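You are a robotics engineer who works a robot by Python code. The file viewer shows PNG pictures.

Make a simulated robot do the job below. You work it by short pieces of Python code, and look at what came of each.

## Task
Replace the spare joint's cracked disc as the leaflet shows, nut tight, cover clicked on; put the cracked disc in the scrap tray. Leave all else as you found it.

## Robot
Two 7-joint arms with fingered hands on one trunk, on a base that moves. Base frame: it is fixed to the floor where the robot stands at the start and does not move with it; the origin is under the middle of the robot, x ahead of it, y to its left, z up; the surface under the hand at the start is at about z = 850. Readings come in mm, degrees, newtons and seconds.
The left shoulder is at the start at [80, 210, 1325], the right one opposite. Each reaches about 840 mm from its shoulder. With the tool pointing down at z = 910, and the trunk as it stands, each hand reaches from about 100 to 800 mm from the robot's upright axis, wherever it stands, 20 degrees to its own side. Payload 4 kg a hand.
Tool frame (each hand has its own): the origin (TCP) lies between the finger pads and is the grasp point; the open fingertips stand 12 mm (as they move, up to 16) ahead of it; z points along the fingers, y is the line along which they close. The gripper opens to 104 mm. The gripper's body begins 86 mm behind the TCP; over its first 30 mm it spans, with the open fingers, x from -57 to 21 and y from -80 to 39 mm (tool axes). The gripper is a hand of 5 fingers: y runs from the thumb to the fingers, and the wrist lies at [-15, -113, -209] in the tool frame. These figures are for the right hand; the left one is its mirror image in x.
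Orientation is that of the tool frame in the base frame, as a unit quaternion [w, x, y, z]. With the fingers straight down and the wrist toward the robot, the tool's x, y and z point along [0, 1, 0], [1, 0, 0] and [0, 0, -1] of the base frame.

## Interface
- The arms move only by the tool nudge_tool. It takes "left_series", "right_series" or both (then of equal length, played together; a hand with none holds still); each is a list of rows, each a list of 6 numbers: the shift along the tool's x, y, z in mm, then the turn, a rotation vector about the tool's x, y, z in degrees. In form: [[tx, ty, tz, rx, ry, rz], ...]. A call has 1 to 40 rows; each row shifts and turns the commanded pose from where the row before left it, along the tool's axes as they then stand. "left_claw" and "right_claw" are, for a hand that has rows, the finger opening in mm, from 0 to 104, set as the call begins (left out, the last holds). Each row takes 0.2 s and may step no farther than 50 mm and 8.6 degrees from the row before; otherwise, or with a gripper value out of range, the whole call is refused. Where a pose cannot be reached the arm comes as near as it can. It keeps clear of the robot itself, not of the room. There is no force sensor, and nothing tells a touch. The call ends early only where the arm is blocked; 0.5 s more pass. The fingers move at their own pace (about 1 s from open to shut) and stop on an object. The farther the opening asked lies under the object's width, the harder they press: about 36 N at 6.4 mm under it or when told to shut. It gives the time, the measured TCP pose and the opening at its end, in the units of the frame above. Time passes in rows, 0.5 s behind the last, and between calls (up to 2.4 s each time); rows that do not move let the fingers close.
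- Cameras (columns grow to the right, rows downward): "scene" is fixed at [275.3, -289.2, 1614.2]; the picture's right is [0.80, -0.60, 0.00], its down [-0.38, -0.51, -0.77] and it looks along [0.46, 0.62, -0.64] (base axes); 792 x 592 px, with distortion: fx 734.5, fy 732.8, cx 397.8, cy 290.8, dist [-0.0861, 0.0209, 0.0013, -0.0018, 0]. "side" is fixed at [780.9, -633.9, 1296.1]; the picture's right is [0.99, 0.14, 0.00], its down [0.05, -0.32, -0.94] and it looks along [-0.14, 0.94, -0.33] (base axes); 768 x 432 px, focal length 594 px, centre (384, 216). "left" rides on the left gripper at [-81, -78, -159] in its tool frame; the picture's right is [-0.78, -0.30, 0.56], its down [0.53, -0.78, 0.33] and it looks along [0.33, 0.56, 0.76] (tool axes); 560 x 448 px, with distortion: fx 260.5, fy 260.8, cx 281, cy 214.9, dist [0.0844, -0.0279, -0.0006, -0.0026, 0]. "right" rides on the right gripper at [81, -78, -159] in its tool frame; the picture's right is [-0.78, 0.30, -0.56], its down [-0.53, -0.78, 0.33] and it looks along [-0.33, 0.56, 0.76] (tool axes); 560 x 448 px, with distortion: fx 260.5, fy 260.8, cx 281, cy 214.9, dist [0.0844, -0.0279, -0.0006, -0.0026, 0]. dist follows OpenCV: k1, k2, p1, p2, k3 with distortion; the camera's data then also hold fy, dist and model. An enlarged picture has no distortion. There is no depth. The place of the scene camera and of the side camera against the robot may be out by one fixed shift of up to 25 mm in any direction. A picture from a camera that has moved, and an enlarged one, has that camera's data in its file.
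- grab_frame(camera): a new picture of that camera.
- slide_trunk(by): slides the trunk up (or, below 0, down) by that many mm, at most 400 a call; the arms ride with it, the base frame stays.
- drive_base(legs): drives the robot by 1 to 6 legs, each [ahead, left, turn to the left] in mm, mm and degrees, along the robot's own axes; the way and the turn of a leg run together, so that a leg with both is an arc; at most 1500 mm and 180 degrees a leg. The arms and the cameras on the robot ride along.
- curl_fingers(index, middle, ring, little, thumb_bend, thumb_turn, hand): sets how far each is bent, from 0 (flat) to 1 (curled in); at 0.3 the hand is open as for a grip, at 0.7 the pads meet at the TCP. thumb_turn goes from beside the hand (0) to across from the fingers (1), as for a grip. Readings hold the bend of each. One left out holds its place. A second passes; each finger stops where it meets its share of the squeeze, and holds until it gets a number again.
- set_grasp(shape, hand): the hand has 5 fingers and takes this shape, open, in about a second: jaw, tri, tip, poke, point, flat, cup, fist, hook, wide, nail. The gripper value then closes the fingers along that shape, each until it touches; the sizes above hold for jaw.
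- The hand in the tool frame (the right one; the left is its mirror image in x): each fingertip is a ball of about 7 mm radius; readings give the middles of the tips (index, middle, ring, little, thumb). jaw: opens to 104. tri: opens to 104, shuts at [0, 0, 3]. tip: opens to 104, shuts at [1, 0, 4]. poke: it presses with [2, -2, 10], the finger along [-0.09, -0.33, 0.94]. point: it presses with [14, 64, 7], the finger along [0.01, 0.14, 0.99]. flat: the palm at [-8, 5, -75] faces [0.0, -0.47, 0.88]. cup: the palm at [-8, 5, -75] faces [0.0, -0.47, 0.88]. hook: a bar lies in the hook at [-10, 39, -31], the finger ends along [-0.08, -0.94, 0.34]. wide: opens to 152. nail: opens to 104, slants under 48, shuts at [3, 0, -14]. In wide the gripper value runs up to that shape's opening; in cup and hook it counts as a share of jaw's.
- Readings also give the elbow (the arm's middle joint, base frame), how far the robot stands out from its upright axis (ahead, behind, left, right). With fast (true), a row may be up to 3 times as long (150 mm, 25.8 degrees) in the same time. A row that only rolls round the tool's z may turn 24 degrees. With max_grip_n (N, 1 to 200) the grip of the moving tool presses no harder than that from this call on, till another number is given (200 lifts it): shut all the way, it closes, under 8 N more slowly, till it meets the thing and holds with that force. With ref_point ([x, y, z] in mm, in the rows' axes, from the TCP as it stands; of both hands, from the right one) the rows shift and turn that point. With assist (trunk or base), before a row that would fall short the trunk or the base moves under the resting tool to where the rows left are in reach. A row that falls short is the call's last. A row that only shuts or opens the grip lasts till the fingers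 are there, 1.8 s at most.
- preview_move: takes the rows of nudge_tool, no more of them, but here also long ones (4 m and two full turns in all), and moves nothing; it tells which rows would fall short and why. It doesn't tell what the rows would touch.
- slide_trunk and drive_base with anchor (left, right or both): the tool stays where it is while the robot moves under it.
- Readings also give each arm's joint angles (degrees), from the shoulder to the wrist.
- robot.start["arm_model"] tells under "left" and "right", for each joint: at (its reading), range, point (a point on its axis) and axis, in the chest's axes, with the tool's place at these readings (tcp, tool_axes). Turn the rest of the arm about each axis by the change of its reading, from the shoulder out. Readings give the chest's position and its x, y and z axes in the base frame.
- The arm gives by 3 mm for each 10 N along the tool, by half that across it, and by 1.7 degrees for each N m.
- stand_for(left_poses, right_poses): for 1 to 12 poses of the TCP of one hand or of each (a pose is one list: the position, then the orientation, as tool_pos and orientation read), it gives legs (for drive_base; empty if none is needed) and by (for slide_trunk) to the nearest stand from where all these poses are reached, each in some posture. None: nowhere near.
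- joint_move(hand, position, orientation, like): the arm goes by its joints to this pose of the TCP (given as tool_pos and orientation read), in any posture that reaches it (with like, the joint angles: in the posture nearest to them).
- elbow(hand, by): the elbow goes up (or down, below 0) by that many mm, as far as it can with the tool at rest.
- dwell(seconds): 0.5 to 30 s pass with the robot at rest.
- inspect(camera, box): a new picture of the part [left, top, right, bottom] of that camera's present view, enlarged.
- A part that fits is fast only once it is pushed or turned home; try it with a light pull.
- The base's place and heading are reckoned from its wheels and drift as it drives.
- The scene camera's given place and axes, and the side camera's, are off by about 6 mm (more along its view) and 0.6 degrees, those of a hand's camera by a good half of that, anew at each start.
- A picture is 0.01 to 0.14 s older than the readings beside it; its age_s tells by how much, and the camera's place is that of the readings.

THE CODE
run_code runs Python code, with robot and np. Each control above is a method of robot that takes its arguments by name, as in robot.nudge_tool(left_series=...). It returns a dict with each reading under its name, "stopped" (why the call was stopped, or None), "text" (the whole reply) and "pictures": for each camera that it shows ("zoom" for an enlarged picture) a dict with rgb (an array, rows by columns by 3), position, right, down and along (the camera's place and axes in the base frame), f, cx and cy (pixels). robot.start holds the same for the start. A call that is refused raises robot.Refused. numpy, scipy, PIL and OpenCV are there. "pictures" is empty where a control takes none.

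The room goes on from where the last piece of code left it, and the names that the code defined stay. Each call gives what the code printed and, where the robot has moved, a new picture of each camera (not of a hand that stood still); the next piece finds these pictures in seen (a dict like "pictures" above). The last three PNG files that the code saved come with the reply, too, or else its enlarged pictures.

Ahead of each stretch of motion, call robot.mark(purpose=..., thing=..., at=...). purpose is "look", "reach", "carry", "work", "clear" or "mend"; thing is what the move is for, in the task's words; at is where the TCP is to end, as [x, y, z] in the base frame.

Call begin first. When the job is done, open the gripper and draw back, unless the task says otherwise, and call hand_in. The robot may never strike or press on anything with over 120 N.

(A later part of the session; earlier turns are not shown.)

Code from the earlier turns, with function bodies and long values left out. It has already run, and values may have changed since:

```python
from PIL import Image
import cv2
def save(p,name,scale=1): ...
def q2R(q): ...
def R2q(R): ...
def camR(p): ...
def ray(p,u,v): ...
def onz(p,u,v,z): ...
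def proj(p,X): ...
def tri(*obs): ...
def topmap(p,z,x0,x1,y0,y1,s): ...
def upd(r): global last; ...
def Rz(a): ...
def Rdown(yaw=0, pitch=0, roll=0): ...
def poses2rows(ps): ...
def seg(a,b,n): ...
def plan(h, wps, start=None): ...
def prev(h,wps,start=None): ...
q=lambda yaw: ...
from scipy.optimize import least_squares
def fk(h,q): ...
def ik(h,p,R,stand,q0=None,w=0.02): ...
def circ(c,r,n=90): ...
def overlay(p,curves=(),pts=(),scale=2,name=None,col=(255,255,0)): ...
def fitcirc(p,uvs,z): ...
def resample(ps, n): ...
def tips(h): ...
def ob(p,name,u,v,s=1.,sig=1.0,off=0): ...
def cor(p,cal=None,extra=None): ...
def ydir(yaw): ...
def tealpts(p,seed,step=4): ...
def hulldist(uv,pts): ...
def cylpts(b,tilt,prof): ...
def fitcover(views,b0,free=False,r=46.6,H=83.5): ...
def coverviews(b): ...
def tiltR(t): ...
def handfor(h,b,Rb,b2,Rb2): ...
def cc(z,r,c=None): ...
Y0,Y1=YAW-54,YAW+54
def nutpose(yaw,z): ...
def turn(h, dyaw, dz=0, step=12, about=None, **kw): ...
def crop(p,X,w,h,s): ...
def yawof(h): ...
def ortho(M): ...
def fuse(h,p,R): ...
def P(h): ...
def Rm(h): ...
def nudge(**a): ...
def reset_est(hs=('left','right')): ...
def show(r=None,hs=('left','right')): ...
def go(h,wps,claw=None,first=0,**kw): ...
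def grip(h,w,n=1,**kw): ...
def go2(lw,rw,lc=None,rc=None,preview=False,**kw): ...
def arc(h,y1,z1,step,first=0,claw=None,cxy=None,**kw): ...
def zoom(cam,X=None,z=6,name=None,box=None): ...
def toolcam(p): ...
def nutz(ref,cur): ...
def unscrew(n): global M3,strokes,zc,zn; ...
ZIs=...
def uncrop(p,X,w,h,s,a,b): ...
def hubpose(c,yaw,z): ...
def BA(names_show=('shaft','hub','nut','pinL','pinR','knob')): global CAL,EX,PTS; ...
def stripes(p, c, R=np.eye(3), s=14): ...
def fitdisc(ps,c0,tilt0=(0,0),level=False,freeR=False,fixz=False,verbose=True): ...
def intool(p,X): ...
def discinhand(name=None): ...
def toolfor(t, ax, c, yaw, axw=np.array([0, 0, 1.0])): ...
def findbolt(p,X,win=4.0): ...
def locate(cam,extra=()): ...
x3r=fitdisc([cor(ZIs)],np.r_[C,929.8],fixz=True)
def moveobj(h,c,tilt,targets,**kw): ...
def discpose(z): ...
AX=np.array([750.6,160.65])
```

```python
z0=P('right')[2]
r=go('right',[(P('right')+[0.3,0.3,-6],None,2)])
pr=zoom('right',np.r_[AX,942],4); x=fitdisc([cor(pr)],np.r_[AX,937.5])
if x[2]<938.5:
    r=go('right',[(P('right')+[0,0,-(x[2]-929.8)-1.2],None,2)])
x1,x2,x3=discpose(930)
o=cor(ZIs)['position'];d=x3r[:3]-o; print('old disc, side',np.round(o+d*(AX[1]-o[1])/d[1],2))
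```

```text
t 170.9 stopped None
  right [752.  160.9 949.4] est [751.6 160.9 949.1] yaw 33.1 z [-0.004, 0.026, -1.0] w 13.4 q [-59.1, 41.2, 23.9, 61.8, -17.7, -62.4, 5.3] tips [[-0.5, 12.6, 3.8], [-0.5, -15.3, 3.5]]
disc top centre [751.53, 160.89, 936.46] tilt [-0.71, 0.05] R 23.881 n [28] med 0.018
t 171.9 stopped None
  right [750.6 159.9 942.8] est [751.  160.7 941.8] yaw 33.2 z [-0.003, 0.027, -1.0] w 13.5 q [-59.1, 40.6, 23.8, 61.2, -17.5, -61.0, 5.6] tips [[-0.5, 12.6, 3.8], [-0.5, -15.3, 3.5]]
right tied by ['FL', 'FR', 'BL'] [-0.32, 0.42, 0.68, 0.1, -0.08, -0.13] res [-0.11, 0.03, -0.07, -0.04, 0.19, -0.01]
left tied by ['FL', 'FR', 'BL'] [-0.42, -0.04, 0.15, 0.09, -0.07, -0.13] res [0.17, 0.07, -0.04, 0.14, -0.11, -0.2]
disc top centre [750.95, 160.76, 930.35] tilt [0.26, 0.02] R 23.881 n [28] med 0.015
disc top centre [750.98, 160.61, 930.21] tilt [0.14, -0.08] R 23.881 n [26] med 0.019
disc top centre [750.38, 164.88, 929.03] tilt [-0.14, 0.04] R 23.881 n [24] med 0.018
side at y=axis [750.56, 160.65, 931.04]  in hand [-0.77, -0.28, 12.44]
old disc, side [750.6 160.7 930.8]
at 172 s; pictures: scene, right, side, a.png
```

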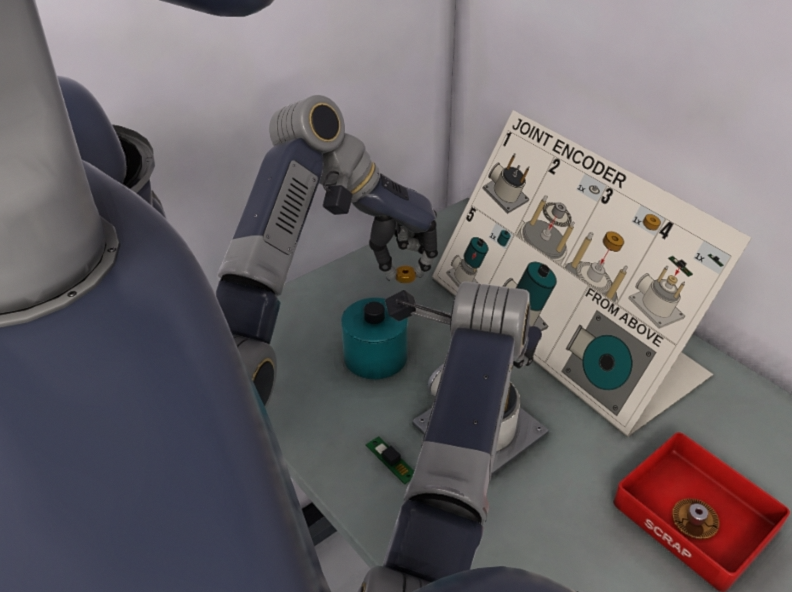

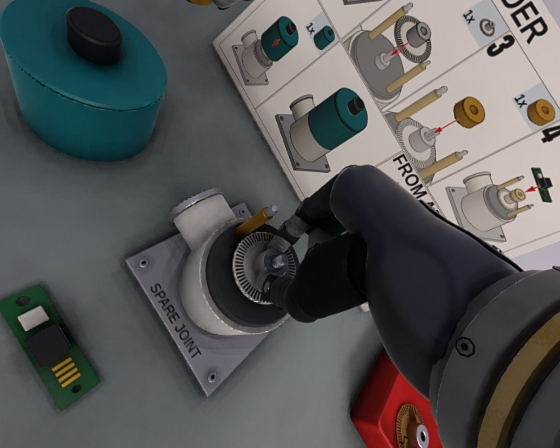

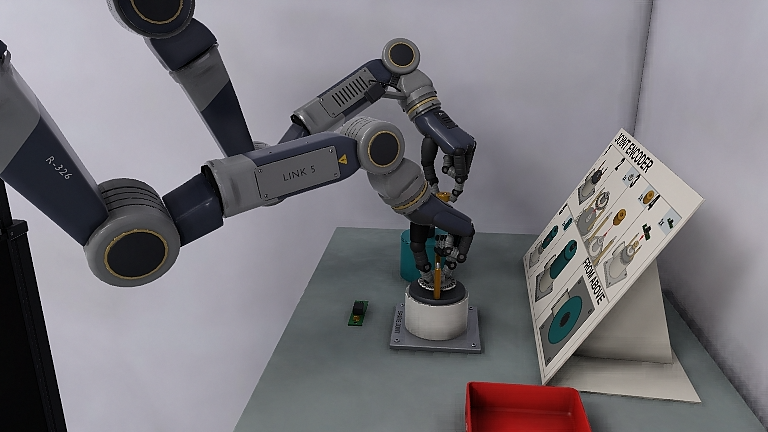

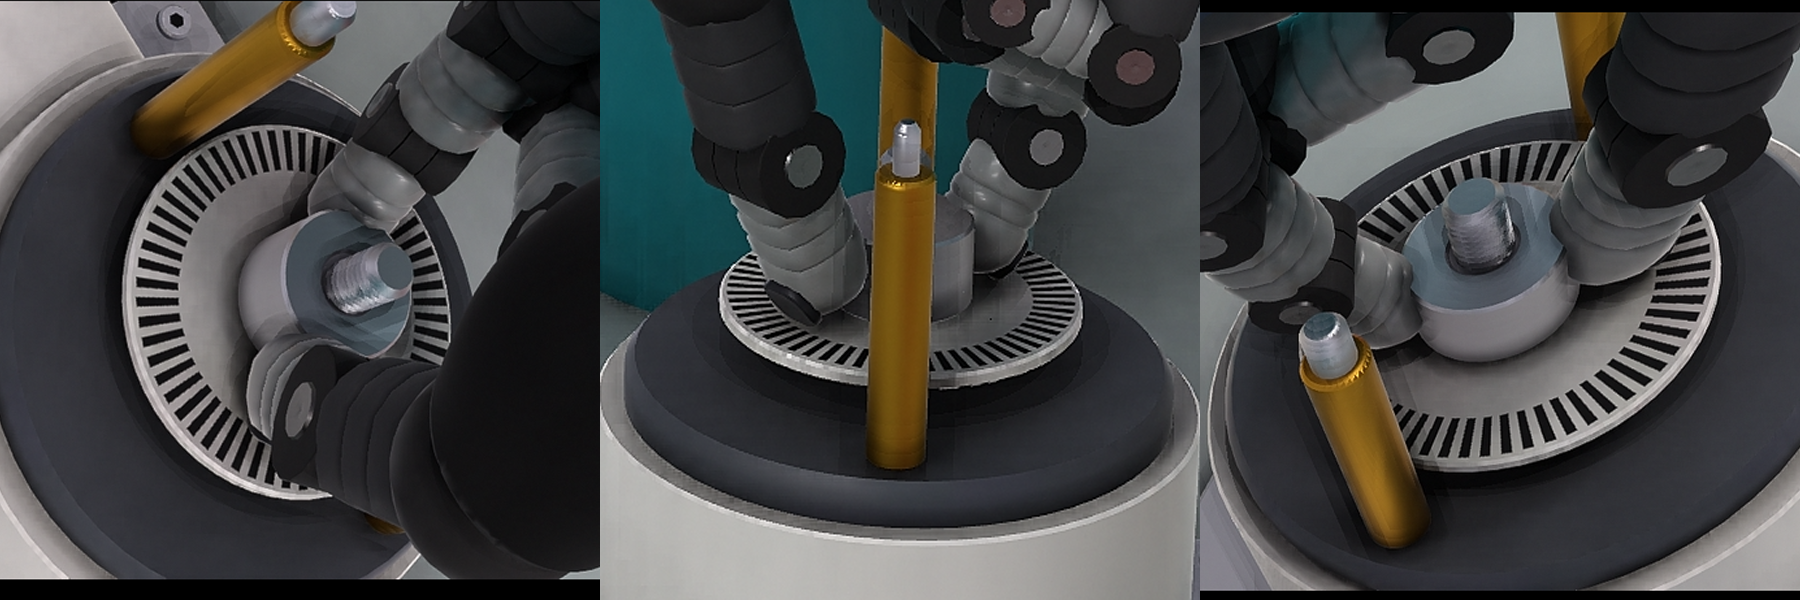

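```python
robot.mark(purpose='clear',thing='new disc',at=[640,-90,1045])
r=grip('right',32)
p0=P('right')
W=[(p0+[0,0,20],None,8),(p0+[0,0,58],None,16),([725,100,1025],Rdown(37),25),([640,-90,1045],Rdown(45),32)]
r=prev('right',W)
if 'every row is in reach' in r['text']:
    r=go('right',W)
    pl=zoom('left',np.r_[AX,940],5); ps=zoom('side',np.r_[AX,940],6); pc=zoom('scene',np.r_[AX,940],6)
    x=fitdisc([cor(pc)],np.r_[AX,930],fixz=False); x=fitdisc([cor(ps)],np.r_[AX,930]); o=cor(ps)['position'];d=x[:3]-o; print(np.round(o+d*(AX[1]-o[1])/d[1],2))
    Image.fromarray(np.hstack([crop(p,np.r_[AX,940],600,600,1.5) for p in (pl,ps,pc)])).save('a.png')
    cn=P('left')+[0,0,-3]
    NV=[zoom(c,cn,6) for c in('left','side','scene')]
    Image.fromarray(np.hstack([crop(p,cn,600,600,s) for p,s in zip(NV,(1.8,4,3.5))])).save('b.png')
```

```text
t 173.4 stopped None
  right [751.3 161.8 942.8] est [751.  161.  942.2] yaw 33.1 z [-0.002, 0.029, -1.0] w 34.4 q [-59.0, 40.6, 23.9, 61.0, -17.4, -60.7, 5.6] tips [[0.0, 23.7, 3.4], [-0.4, -20.2, 2.1]]
16 every row is in reach
right fingertips at the last pose, as now bent (base frame): [[657.0, -73.0, 1041.0], [642.0, -99.0, 1094.0], [652.0, -113.0, 1101.0], [660.0, -122.0, 1108.0], [626.0, -104.0, 1043.0]]
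t 177.2 stopped None
  right [ 639.9  -91.5 1045.9] est [ 639.9  -91.1 1045.6] yaw 45.1 z [-0.001, -0.001, -1.0] w 33.0 q [-48.6, 14.2, 33.5, 123.5, 10.9, -102.8, -26.3] tips [[0.0, 23.7, 3.4], [-0.5, -24.5, 3.1]]
disc top centre [750.94, 161.19, 930.12] tilt [0.21, -0.02] R 23.881 n [41] med 0.015
disc top centre [750.26, 165.49, 928.54] tilt [-0.07, 0.12] R 23.881 n [35] med 0.012
[750.5 160.7 930.8]
at 177 s; pictures: scene, right, side, a.png, b.png
```

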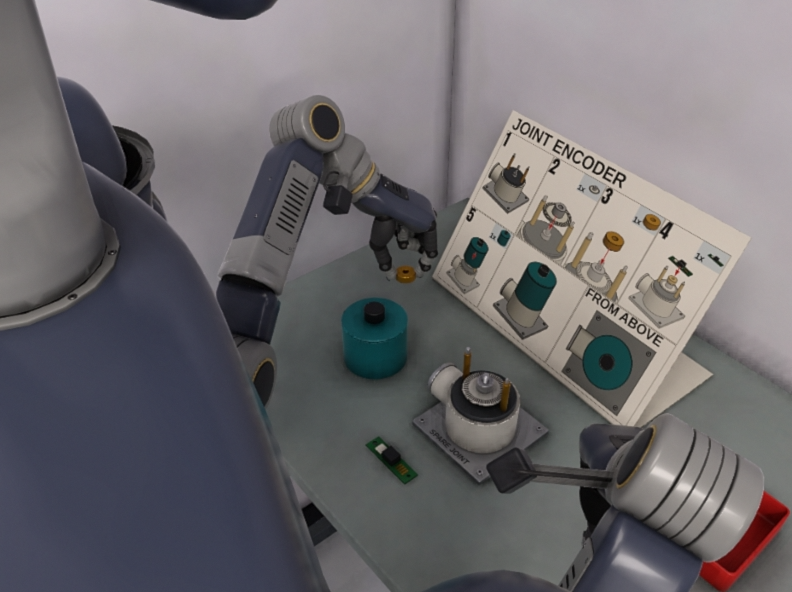

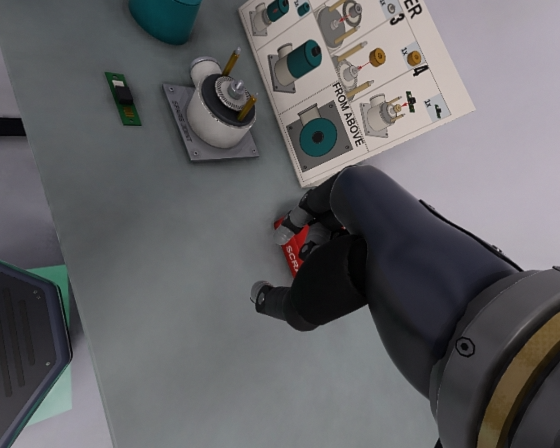

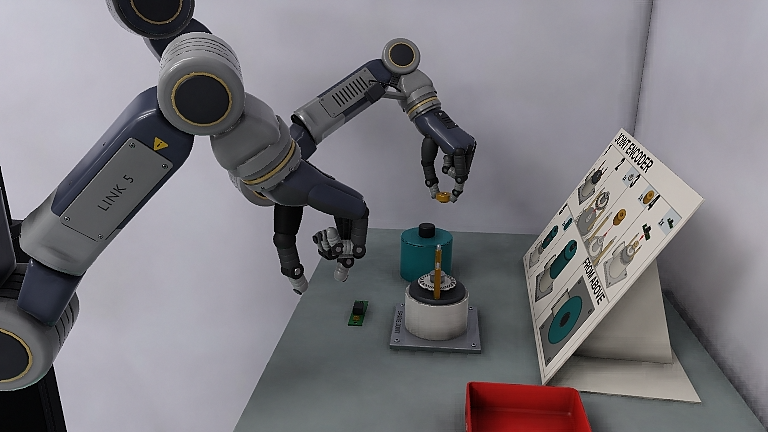

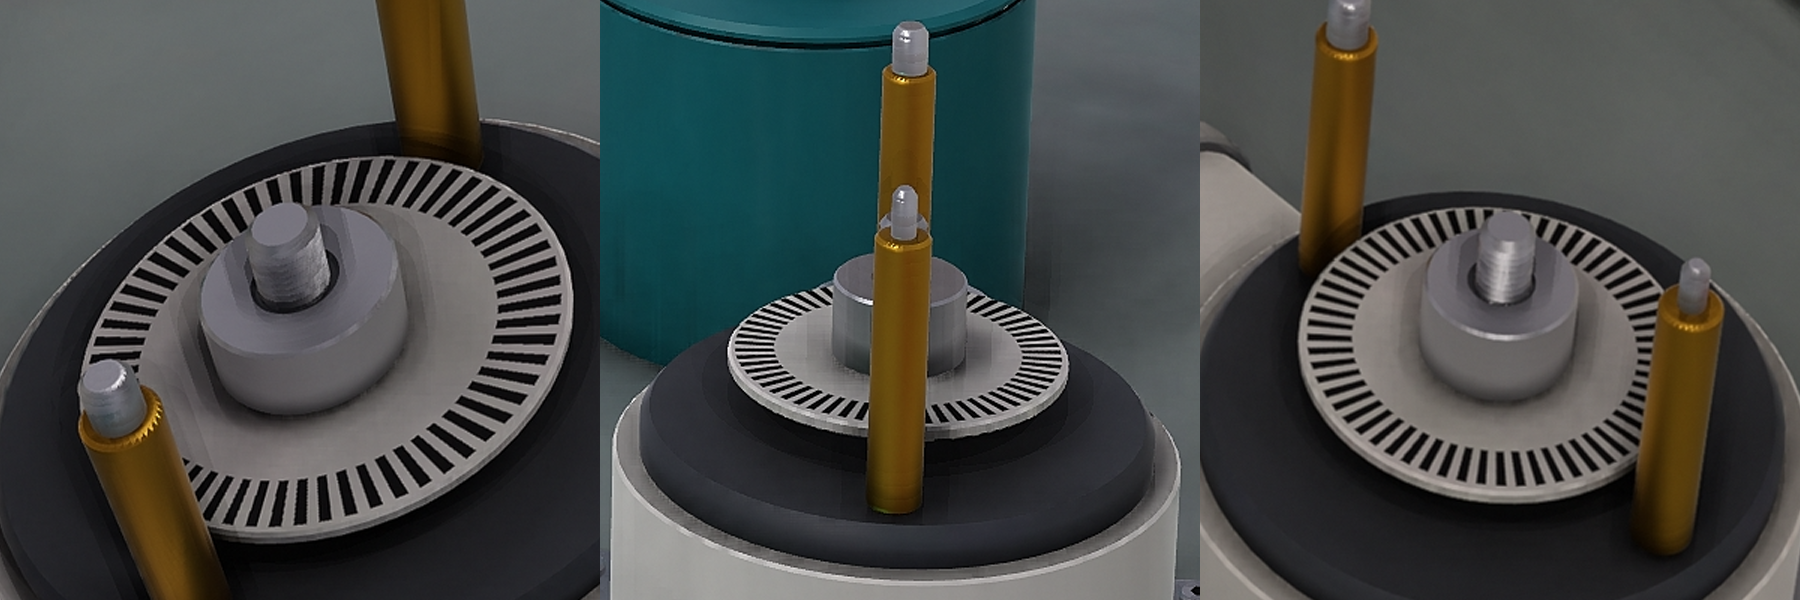

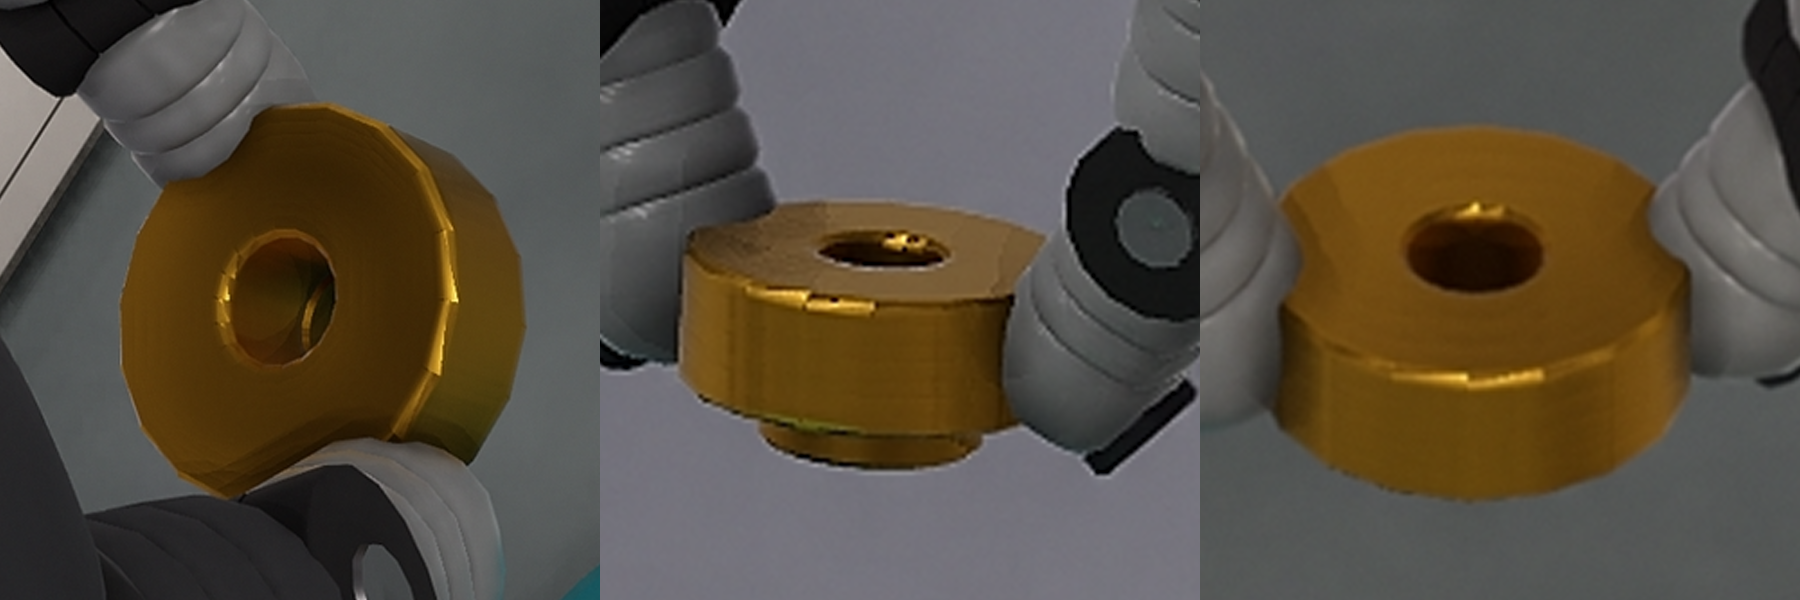

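```python
def brasspts(p,c,rad=19):
    im=cv2.GaussianBlur(np.asarray(p['rgb']).astype(np.float32),(0,0),0.6); K=3
    f=(im[...,0]-im[...,2])/(im[...,0]+im[...,2]+12)
    f=cv2.resize(f,None,fx=K,fy=K,interpolation=cv2.INTER_CUBIC); m=(f>0.33).astype(np.uint8)
    cs,_=cv2.findContours(m,cv2.RETR_EXTERNAL,cv2.CHAIN_APPROX_NONE); uv=(proj(p,c)+.5)*K-.5
    cn_=max(cs,key=lambda q:cv2.pointPolygonTest(q,(float(uv[0]),float(uv[1])),True))[:,0,:].astype(float)
    pts=(cn_+.5)/K-.5; s=p['f']/((c-p['position'])@p['along']); pts=pts[np.linalg.norm(pts-proj(p,c),axis=1)<rad*s]
    return pts[::max(1,len(pts)//260)]
NR,NH=14.1,10.0
def nutmodel(x,nr=None,nh=None):
    nr=nr or NR; nh=nh or NH
    R=tiltR(x[3:5]); a=x[5]+np.arange(16)*np.pi/8; ring=lambda r,z:np.stack([r*np.cos(a),r*np.sin(a),0*a+z],1)
    body=np.vstack([ring(nr-0.6,0),ring(nr,-0.6),ring(nr,-nh+0.6),ring(nr-0.6,-nh)]); col=np.vstack([circ([0,0,-nh],8.5,40),circ([0,0,-nh-3.6],8.5,40),circ([0,0,-nh-4],8.1,40)])
    return x[:3]+body@R.T,x[:3]+col@R.T
def fitnut(ps,c0,t0=(0,0),free=False,offs=0.5,name=None):
    data=[(p,brasspts(p,np.array(c0)-[0,0,5])) for p in ps]; n=len(ps)
    def f(x):
        b,c=nutmodel(x,*(x[6:8] if free else (None,None))); out=[]
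        for i,(p,pts) in enumerate(data):
            s=p['f']/((x[:3]-p['position'])@p['along']); q=pts+x[8+2*i:10+2*i]*s
            out.append(np.minimum(hulldist(proj(p,b),q),hulldist(proj(p,c),q))/s)
        return np.concatenate(out+[x[8:]/offs*0.1,(x[6:8]-[NR,NH])*(0.01 if free else 10)])
    best=None
    for ph in (0,np.pi/32,np.pi/16,3*np.pi/32):
        x=np.r_[c0,t0,ph,NR,NH,np.zeros(2*n)].astype(float)
        for fs in (0.8,0.25,0.08): s=least_squares(f,x,loss='cauchy',f_scale=fs,max_nfev=25); x=s.x
        if best is None or s.cost<best.cost: best=s
    x=best.x; print('nut top',np.round(x[:3],2).tolist(),'tilt',np.round(x[3:5],2).tolist(),'size',np.round(x[6:8],2).tolist(),'offs',np.round(x[8:],2).tolist(),'med %.3f'%np.median(np.abs(best.fun)))
    if name:
        ims=[]
        for i,(p,pts) in enumerate(data):
            s=p['f']/((x[:3]-p['position'])@p['along']); k=13/s; u,v=proj(p,x[:3]-[0,0,6]); M=np.array([[k,0,300-k*u],[0,k,300-k*v]])
            im=cv2.warpAffine(np.asarray(p['rgb']).astype(np.uint8),M,(600,600),flags=cv2.INTER_CUBIC)
            for part in nutmodel(x,*x[6:8]):
                uv=(proj(p,part)-x[8+2*i:10+2*i]*s)*k+M[:,2]; cv2.polylines(im,[np.round(cv2.convexHull(uv.astype(np.float32))*16).astype(np.int32)],True,(0,255,255),1,cv2.LINE_AA,4)
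            ims.append(im)
        Image.fromarray(np.hstack(ims)).save(name)
    return x
xn=fitnut([cor(p) for p in NV],cn+[0,0,5],free=True,name='a.png'); NR,NH=xn[6:8]
tn=intool(NV[0],xn[:3]); axn=NV[0]['tR'].T@tiltR(xn[3:5])[:,2]; print(tn,np.degrees(axn[:2]))
```

```text
nut top [745.27, 316.72, 1031.34] tilt [-3.66, 0.58] size [12.78, 9.66] offs [0.04, -7.46, -4.06, -12.63, 1.18, -5.39] med 0.195
[-10.3  -1.3 -16.2] [ 2.9 -0.9]
at 177 s; pictures: a.png
```

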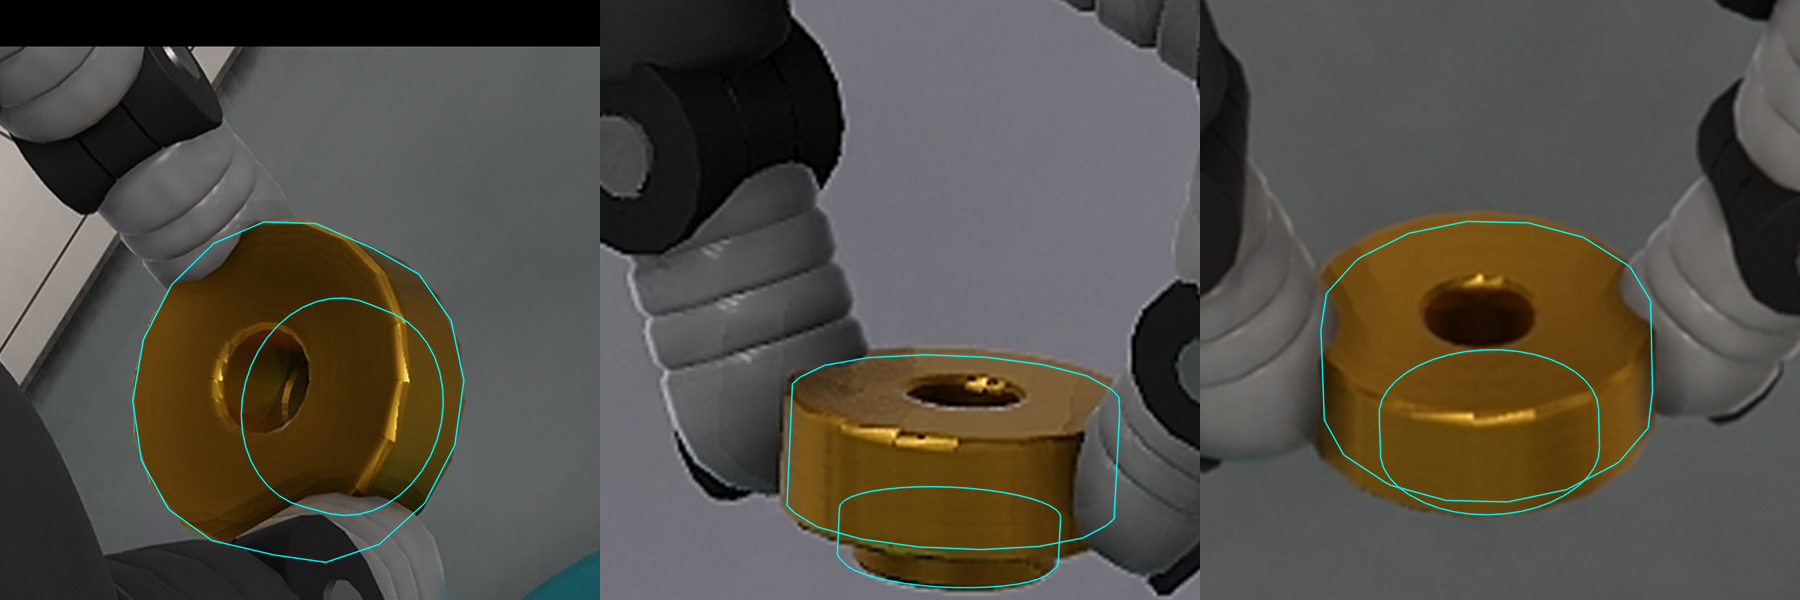

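```python
NR,NH=14.1,10.0
def fitnut(ps,c0,t0=(0,0),free=False,offs=0.5,name=None,phases=(0,np.pi/24,np.pi/12)):
    data=[(p,brasspts(p,np.array(c0)-[0,0,5])) for p in ps]; n=len(ps)
    def raw(x):
        b,c=nutmodel(x,*(x[6:8] if free else (None,None))); out=[]
        for i,(p,pts) in enumerate(data):
            s=p['f']/((x[:3]-p['position'])@p['along']); q=pts+x[8+2*i:10+2*i]*s
            out.append(np.minimum(hulldist(proj(p,b),q),hulldist(proj(p,c),q))/s-0.05)
        return np.concatenate(out)
    def f(x,fs):
        r=raw(x); r=np.sign(r)*np.sqrt((r/fs)**2/(1+(r/fs)**2))*0.3
        return np.concatenate([r,x[8:]/offs,(x[6:8]-[NR,NH])*(3 if free else 100),(x[3:5]-t0)/8])
    best=None
    for ph in phases:
        x=np.r_[c0,t0,ph,NR,NH,np.zeros(2*n)].astype(float)
        for fs in (1.0,0.4,0.15): s=least_squares(f,x,args=(fs,),max_nfev=20); x=s.x
        if best is None or s.cost<best.cost: best=s
    x=best.x; print('nut top',np.round(x[:3],2).tolist(),'tilt',np.round(x[3:5],2).tolist(),'size',np.round(x[6:8],2).tolist(),'offs',np.round(x[8:],2).tolist(),'med %.3f'%np.median(np.abs(raw(x))))
    if name:
        ims=[]
        for i,(p,pts) in enumerate(data):
            s=p['f']/((x[:3]-p['position'])@p['along']); k=11/s; u,v=proj(p,x[:3]-[0,0,8]); w=1800//max(n,3); M=np.array([[k,0,w/2-k*u],[0,k,300-k*v]])
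            im=cv2.warpAffine(np.asarray(p['rgb']).astype(np.uint8),M,(w,600),flags=cv2.INTER_CUBIC)
            for part in nutmodel(x,*x[6:8]):
                uv=(proj(p,part)-x[8+2*i:10+2*i]*s)*k+M[:,2]; cv2.polylines(im,[np.round(cv2.convexHull(uv.astype(np.float32))*16).astype(np.int32)],True,(0,255,255),1,cv2.LINE_AA,4)
            uv=(proj(p,x[:3]+circ([0,0,0],4.7)@tiltR(x[3:5]).T)-x[8+2*i:10+2*i]*s)*k+M[:,2]; cv2.polylines(im,[np.round(uv*16).astype(np.int32)],True,(0,255,255),1,cv2.LINE_AA,4)
            ims.append(im)
        Image.fromarray(np.hstack(ims)).save(name)
    return x
c0,_=tri(*[(cor(p),*uncrop(p,cn,600,600,s,a,b)) for p,s,(a,b) in zip(NV,(1.8,4,3.5),[(277,298),(284,249),(274,248)])]); print(c0,_)
xn=fitnut([cor(p) for p in NV],c0,free=True,name='a.png')
tn=intool(NV[0],xn[:3]); axn=NV[0]['tR'].T@tiltR(xn[3:5])[:,2]; print(tn,np.degrees(axn[:2]))
```

```text
[ 750.4  325.3 1016.1] [0.4, 0.4, 0.5]
nut top [750.37, 325.65, 1015.77] tilt [-4.49, -1.57] size [13.91, 9.69] offs [-0.12, 0.35, -0.09, -0.29, 0.42, 0.33] med 0.217
[ 0.1 -1.5 -0.7] [ 2.6 -3.2]
at 177 s; pictures: a.png
```

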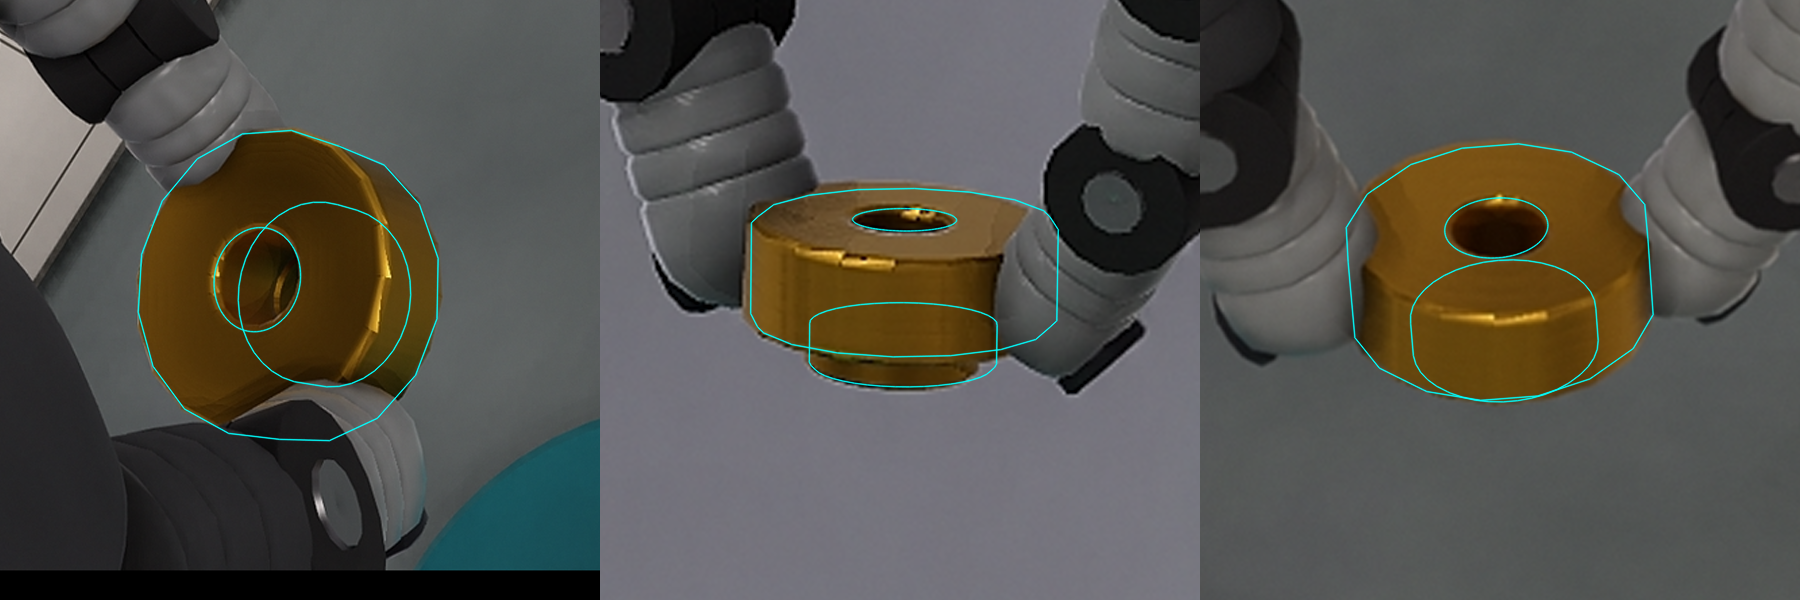

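```python
from scipy.ndimage import map_coordinates
def samp(im,uv): return np.stack([map_coordinates(im[...,k],[uv[...,1],uv[...,0]],order=1,mode='nearest') for k in range(3)],-1)
def isbrass(c): return ((c[...,0]-c[...,2])/(c[...,0]+c[...,2]+12)>0.42)
def nutedges(p,x,rng):
    im=cv2.GaussianBlur(np.asarray(p['rgb']).astype(np.float32),(0,0),0.5); s=p['f']/((x[:3]-p['position'])@p['along']); out=[]
    b,c=nutmodel(x); ub,uc=proj(p,b),proj(p,c)
    for part,uv,other in ((0,ub,uc),(1,uc,ub)):
        V=uv[cv2.convexHull(uv.astype(np.float32),returnPoints=False)[:,0]]; E=np.roll(V,-1,0)-V; L=np.linalg.norm(E,axis=1); cum=np.r_[0,np.cumsum(L)]
        for d in np.arange(0,cum[-1],0.6*s):
            k=np.searchsorted(cum,d,'right')-1; q=V[k]+E[k]*(d-cum[k])/L[k]; nrm=np.array([E[k,1],-E[k,0]])/L[k]
            if (q-V.mean(0))@nrm<0: nrm=-nrm
            if hulldist(other,q[None])[0]<0.5*s: continue
            t=np.arange(-(rng+0.7)*s,(rng+0.7)*s,0.25); col=samp(im,q+t[:,None]*nrm)
            if not(isbrass(col[0]) and not isbrass(col[-1])): continue
            g=np.abs(np.gradient(col[:,2])); g[np.abs(t)>rng*s]=0; j=g.argmax()
            if g[j]<0.6 or abs(t[j])>rng*s-0.3: continue
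            w=slice(max(j-4,0),j+5); out.append(q+nrm*(t[w]*g[w]).sum()/g[w].sum())
    return np.array(out).reshape(-1,2)
def fitnut(ps,c0,t0=(0,0),free=False,offs=0.5,name=None,phases=(0,np.pi/24,np.pi/12)):
    n=len(ps); best=None; t0=np.array(t0,float)
    for ph in phases:
        x=np.r_[c0,t0,ph,NR,NH,np.zeros(2*n)].astype(float)
        for rng,fs in ((1.3,0.5),(0.9,0.25),(0.6,0.12)):
            data=[]
            for i,p in enumerate(ps):
                s=p['f']/((x[:3]-p['position'])@p['along']); q=dict(p); q['cx']=p['cx']-x[8+2*i]*s; q['cy']=p['cy']-x[9+2*i]*s; data.append((p,nutedges(q,x,rng),s))
            def raw(x):
                b,c=nutmodel(x,*(x[6:8] if free else (None,None))); out=[]
                for i,(p,pts,s) in enumerate(data):
                    if len(pts): q=pts+x[8+2*i:10+2*i]*s; out.append(np.minimum(hulldist(proj(p,b),q),hulldist(proj(p,c),q))/s)
                return np.concatenate(out)
            def f(x):
                r=raw(x)/fs; return np.concatenate([r/np.sqrt(1+r*r)*0.7,x[8:]/offs,(x[6:8]-[NR,NH])*(3 if free else 100),(x[3:5]-t0)/8])
            sol=least_squares(f,x,x_scale=np.r_[1,1,1,3,3,.1,1,1,np.ones(2*n)],diff_step=None,max_nfev=30); x=sol.x
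        m=np.median(np.abs(raw(x)))
        if best is None or m<best[0]: best=(m,x,data)
    m,x,data=best; print('nut top',np.round(x[:3],2).tolist(),'tilt',np.round(x[3:5],2).tolist(),'size',np.round(x[6:8],2).tolist(),'offs',np.round(x[8:],2).tolist(),'n',[len(d[1]) for d in data],'med %.3f'%m)
    if name:
        ims=[]
        for i,(p,pts,s) in enumerate(data):
            k=11/s; u,v=proj(p,x[:3]-[0,0,8]); w=1800//max(n,3); M=np.array([[k,0,w/2-k*u],[0,k,300-k*v]])
            im=cv2.warpAffine(np.asarray(p['rgb']).astype(np.uint8),M,(w,600),flags=cv2.INTER_CUBIC)
            for part in nutmodel(x,*x[6:8]):
                uv=(proj(p,part)-x[8+2*i:10+2*i]*s)*k+M[:,2]; cv2.polylines(im,[np.round(cv2.convexHull(uv.astype(np.float32))*16).astype(np.int32)],True,(0,255,255),1,cv2.LINE_AA,4)
            uv=(proj(p,x[:3]+circ([0,0,0],4.9)@tiltR(x[3:5]).T)-x[8+2*i:10+2*i]*s)*k+M[:,2]; cv2.polylines(im,[np.round(uv*16).astype(np.int32)],True,(0,255,255),1,cv2.LINE_AA,4)
            for q in pts*k+M[:,2]: cv2.circle(im,(int(round(q[0])),int(round(q[1]))),1,(255,0,0),-1)
            ims.append(im)
        Image.fromarray(np.hstack(ims)).save(name)
    return x
xn=fitnut([cor(p) for p in NV],c0,t0=(-2,0),free=True,name='a.png')
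tn=intool(NV[0],xn[:3]); axn=NV[0]['tR'].T@tiltR(xn[3:5])[:,2]; print(tn,np.degrees(axn[:2]))
```

```text
nut top [749.94, 325.17, 1016.33] tilt [-1.59, 0.15] size [13.88, 10.09] offs [0.12, 0.25, 0.04, -0.38, 0.22, 0.26] n [106, 57, 93] med 0.054
[-0.5 -1.6 -1.3] [ 0.9 -0.2]
at 177 s; pictures: a.png
```

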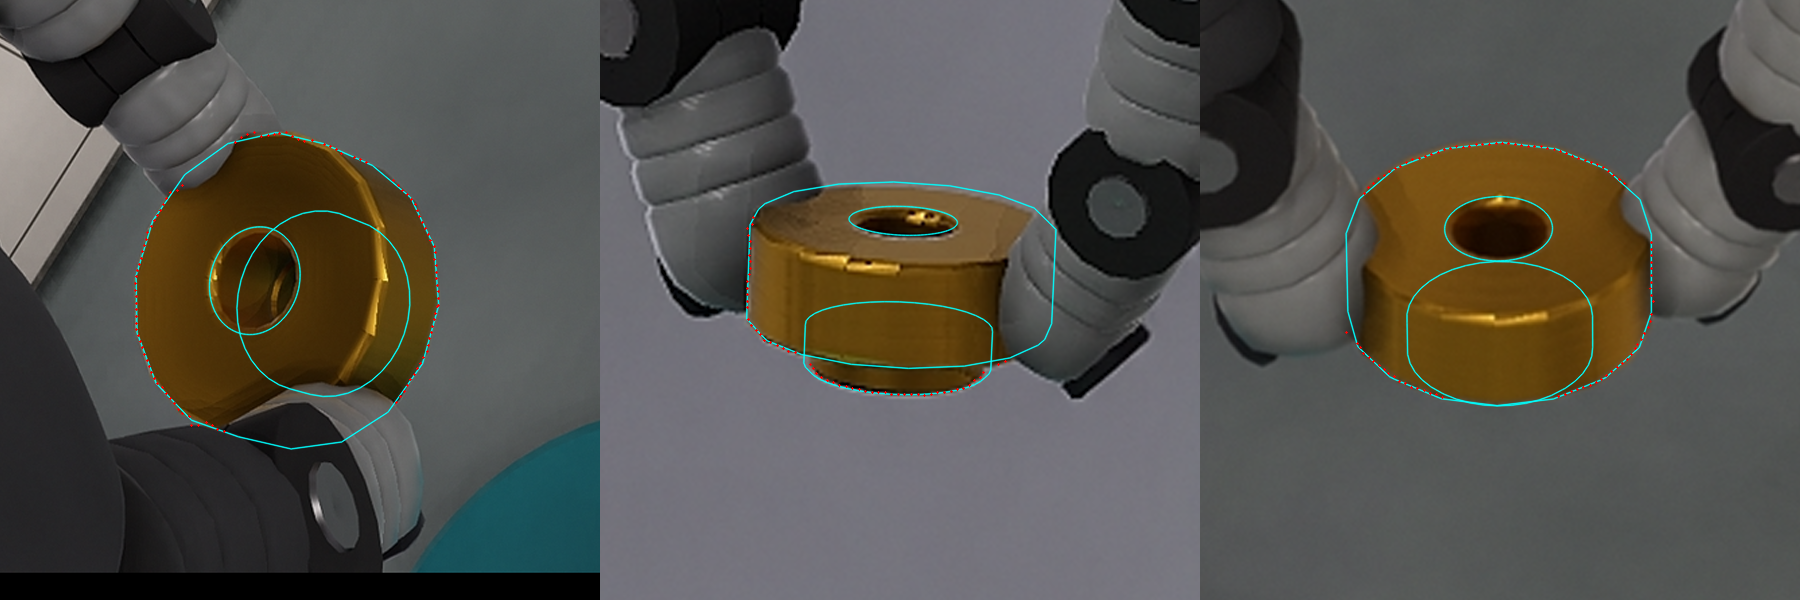

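```python
NR,NH=13.9,10.0
AXW=tiltR([0.1,0.1])[:,2]
pn,Rn=toolfor(tn,axn,np.r_[AX,973],Y1-2,AXW)
W=[([750,245,1018],Rdown(12),18,7.5),(pn+[0,12,40],Rdown(48),18,7.5),(pn+[0,0,22],Rn,10),(pn,Rn,7)]
r=prev('left',W)
if 'every row is in reach' in r['text']:
    robot.mark(purpose='carry',thing='nut',at=pn.tolist())
    r=go('left',W)
    def nutpose_now(cams=('left','side','scene','right'),t0=(0,0),name='a.png'):
        c=P('left')+Rm('left')@tn; ps=[]
        for cam in cams:
            p=zoom(cam,c-[0,0,6],6 if cam!='left' else 5); e=locate(cam) if cam in('left','right') else None; ps.append(cor(p,extra=e))
        c=P('left')+Rm('left')@tn
        x=fitnut(ps,c,t0=t0,name=name,offs=0.3); b=x[:3]-14*tiltR(x[3:5])[:,2]; print('bore bottom off axis',np.round(b[:2]-AX,2),'z',b[2].round(2)); return x,ps
    xn,ps=nutpose_now()
```

```text
18 every row is in reach
left fingertips at the last pose, as now bent (base frame): [[761.0, 174.0, 967.0], [744.0, 164.0, 1031.0], [729.0, 173.0, 1038.0], [718.0, 178.0, 1043.0], [740.0, 146.0, 968.0]]
t 181.3 stopped None
  left [751.5 161.2 971.5] est [751.4 161.5 971.6] yaw 54.4 z [-0.015, 0.009, -1.0] w 18.8 q [-2.1, 20.0, -15.8, 96.0, -30.7, -101.5, 61.7] tips [[-0.8, 15.9, 3.7], [-2.2, -18.4, 3.6]]
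left tied by ['FR', 'BR', 'BL'] [0.51, 0.31, -0.41, 0.07, -0.08, -0.08] res [0.01, -0.13, 0.07, 0.12, -0.07, -0.01]
right tied by ['FL', 'FR', 'BR'] [-0.65, -0.5, 0.92, 0.03, -0.09, 0.02] res [-0.06, -0.05, -0.13, 0.07, 0.2, -0.01]
nut top [753.03, 160.78, 972.15] tilt [-1.07, -1.25] size [13.9, 10.0] offs [0.52, 0.13, 0.04, -0.2, 0.05, -0.18, -0.23, -0.16] n [90, 49, 48, 64] med 0.094
bore bottom off axis [ 2.7 -0.1] z 958.15
at 181 s; pictures: scene, left, side, a.png
```

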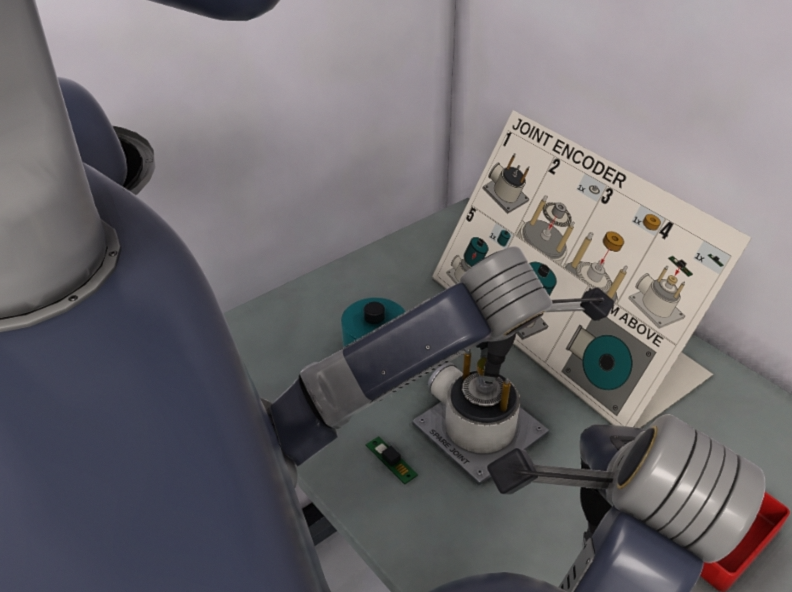

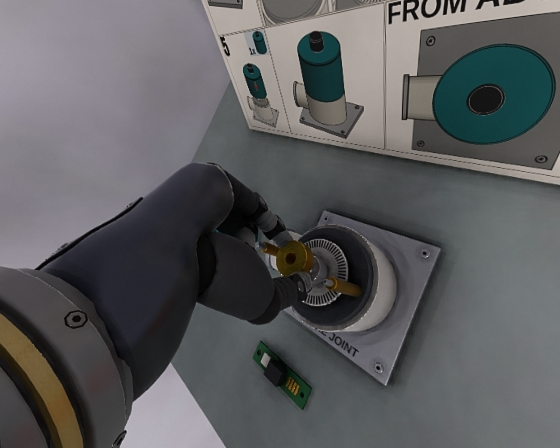

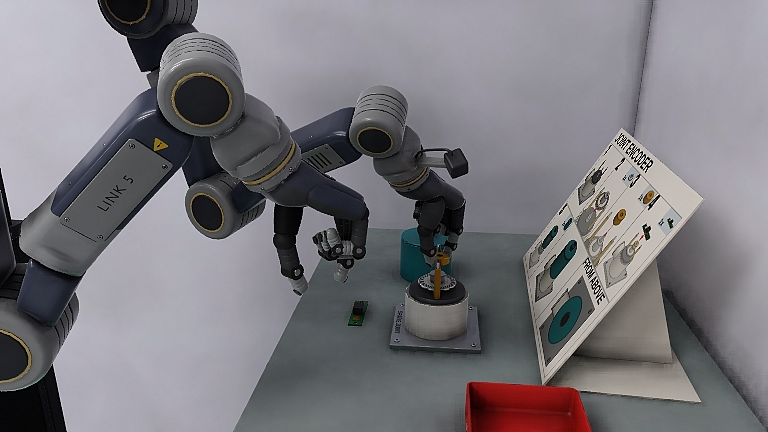

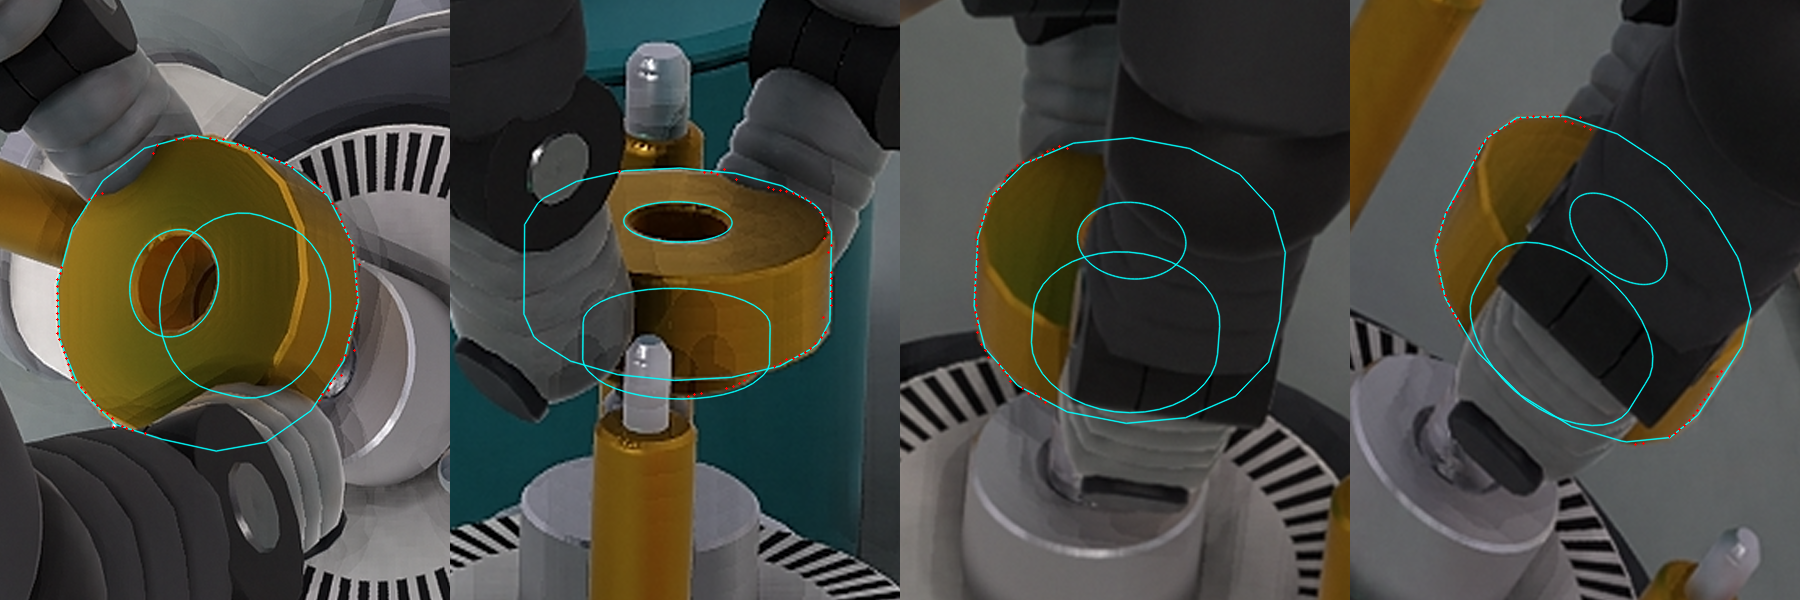

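```python
r=moveobj('left',xn[:3],[-0.75,-0.85],[(np.r_[AX+[0.1,0.05],969.6],1.5)])
xn,ps=nutpose_now()
```

```text
t 182.8 stopped None
  left [747.9 162.2 969.7] est [748.6 161.9 969.4] yaw 54.4 z [-0.034, 0.025, -0.999] w 18.8 q [-2.2, 20.2, -15.9, 95.4, -31.0, -102.3, 61.3] tips [[-0.8, 15.9, 3.7], [-2.2, -18.4, 3.6]]
left tied by ['FR', 'BR', 'BL'] [0.17, 0.67, -0.46, 0.09, -0.01, -0.11] res [-0.05, -0.12, 0.08, 0.09, -0.04, 0.02]
right tied by ['FL', 'FR', 'BR'] [-0.59, -0.58, 0.85, 0.03, -0.08, 0.01] res [-0.04, -0.08, -0.11, 0.11, 0.17, -0.01]
nut top [750.32, 161.41, 969.94] tilt [-0.4, -0.06] size [13.9, 10.0] offs [0.35, 0.13, 0.05, -0.3, 0.09, -0.01, -0.12, -0.1] n [98, 48, 45, 56] med 0.083
bore bottom off axis [-0.3  0.7] z 955.94
at 183 s; pictures: scene, side, a.png
```

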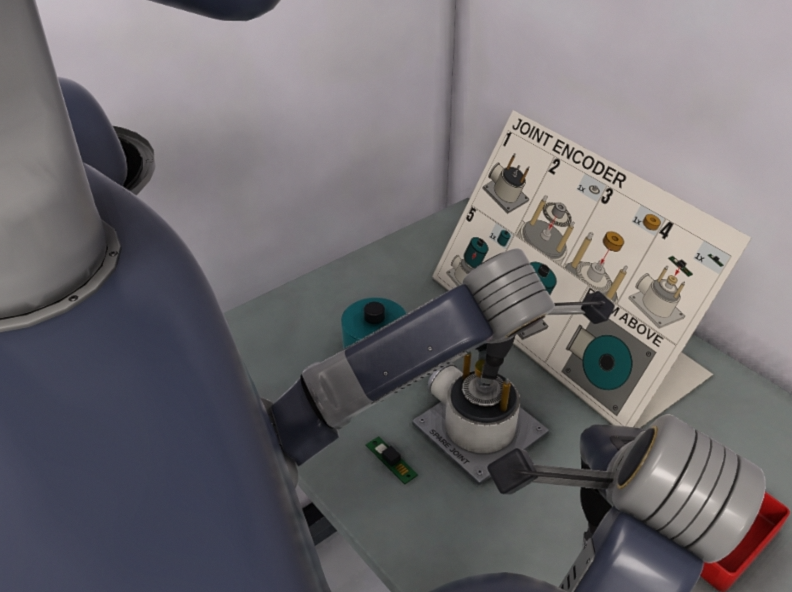

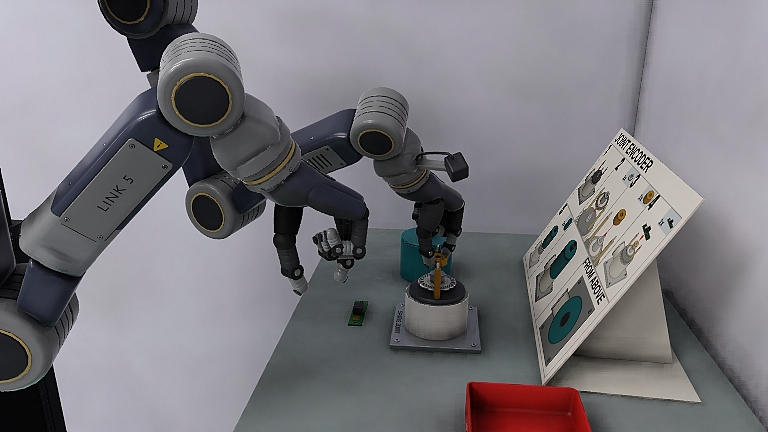

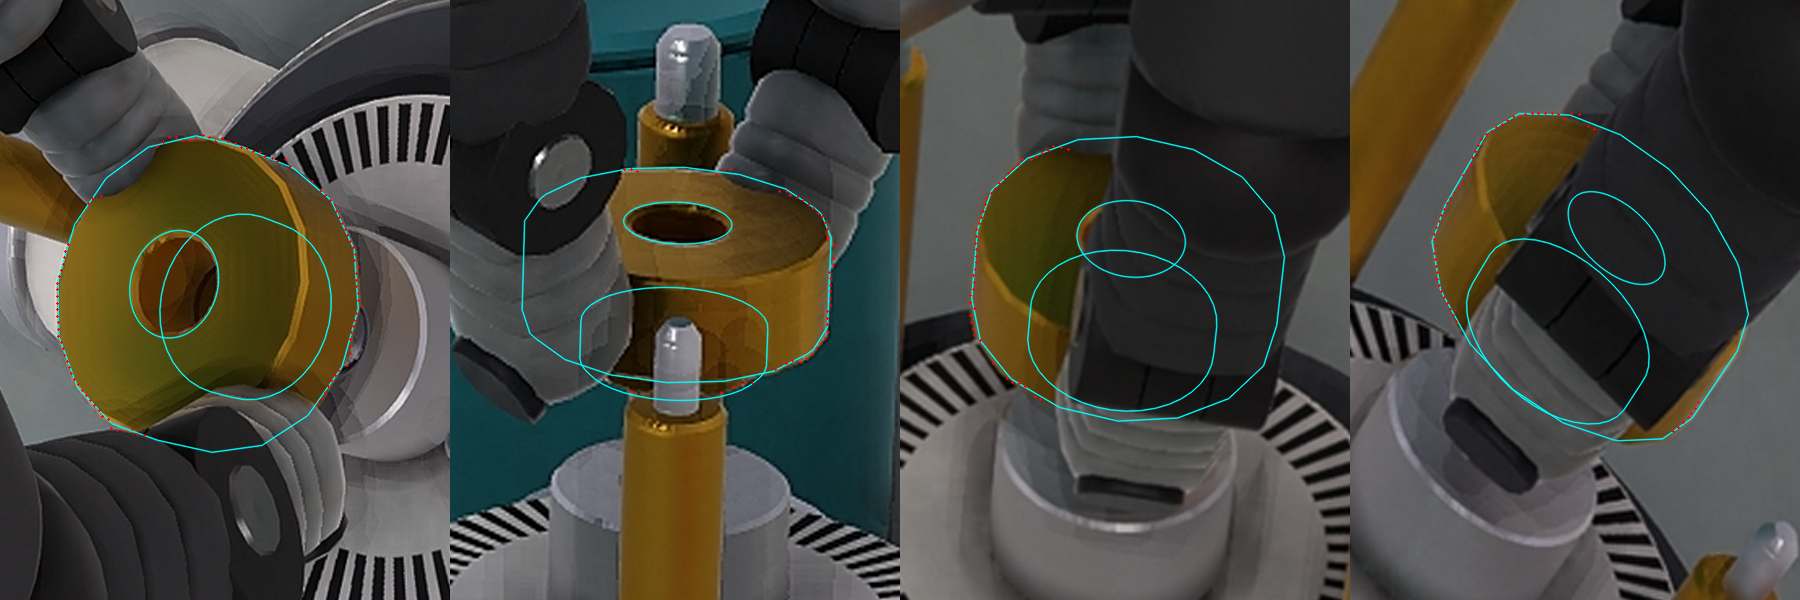

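```python
robot.mark(purpose='work',thing='nut',at=np.r_[AX,957].tolist())
p0=P('left'); d=np.r_[0.35,-0.65,0]
r=go('left',[(p0+d+[0,0,-1],None,1.3),(p0+d+[0,0,-8],None,1.8)])
xn,ps=nutpose_now()
```

```text
t 184.0 stopped None
  left [748.6 159.5 961.2] est [749.2 160.6 961.3] yaw 54.4 z [-0.034, 0.025, -0.999] w 19.1 q [-2.3, 19.6, -15.9, 94.6, -31.1, -101.2, 62.1] tips [[-0.8, 15.9, 3.7], [-2.2, -18.4, 3.6]]
left tied by ['FR', 'BR', 'BL'] [0.29, 0.61, 0.58, 0.15, -0.03, -0.12] res [-0.06, -0.04, 0.08, 0.06, -0.05, -0.05]
right tied by ['FL', 'FR', 'BR'] [-0.62, -0.59, 0.87, 0.03, -0.08, 0.02] res [-0.04, -0.07, -0.12, 0.12, 0.18, -0.03]
nut top [750.59, 160.43, 962.62] tilt [2.66, 1.38] size [13.9, 10.0] offs [0.2, 0.09, 0.07, -0.16, 0.06, -0.02, -0.13, -0.07] n [99, 25, 33, 20] med 0.054
bore bottom off axis [-0.3  0.4] z 948.64
at 184 s; pictures: scene, left, side, a.png
```

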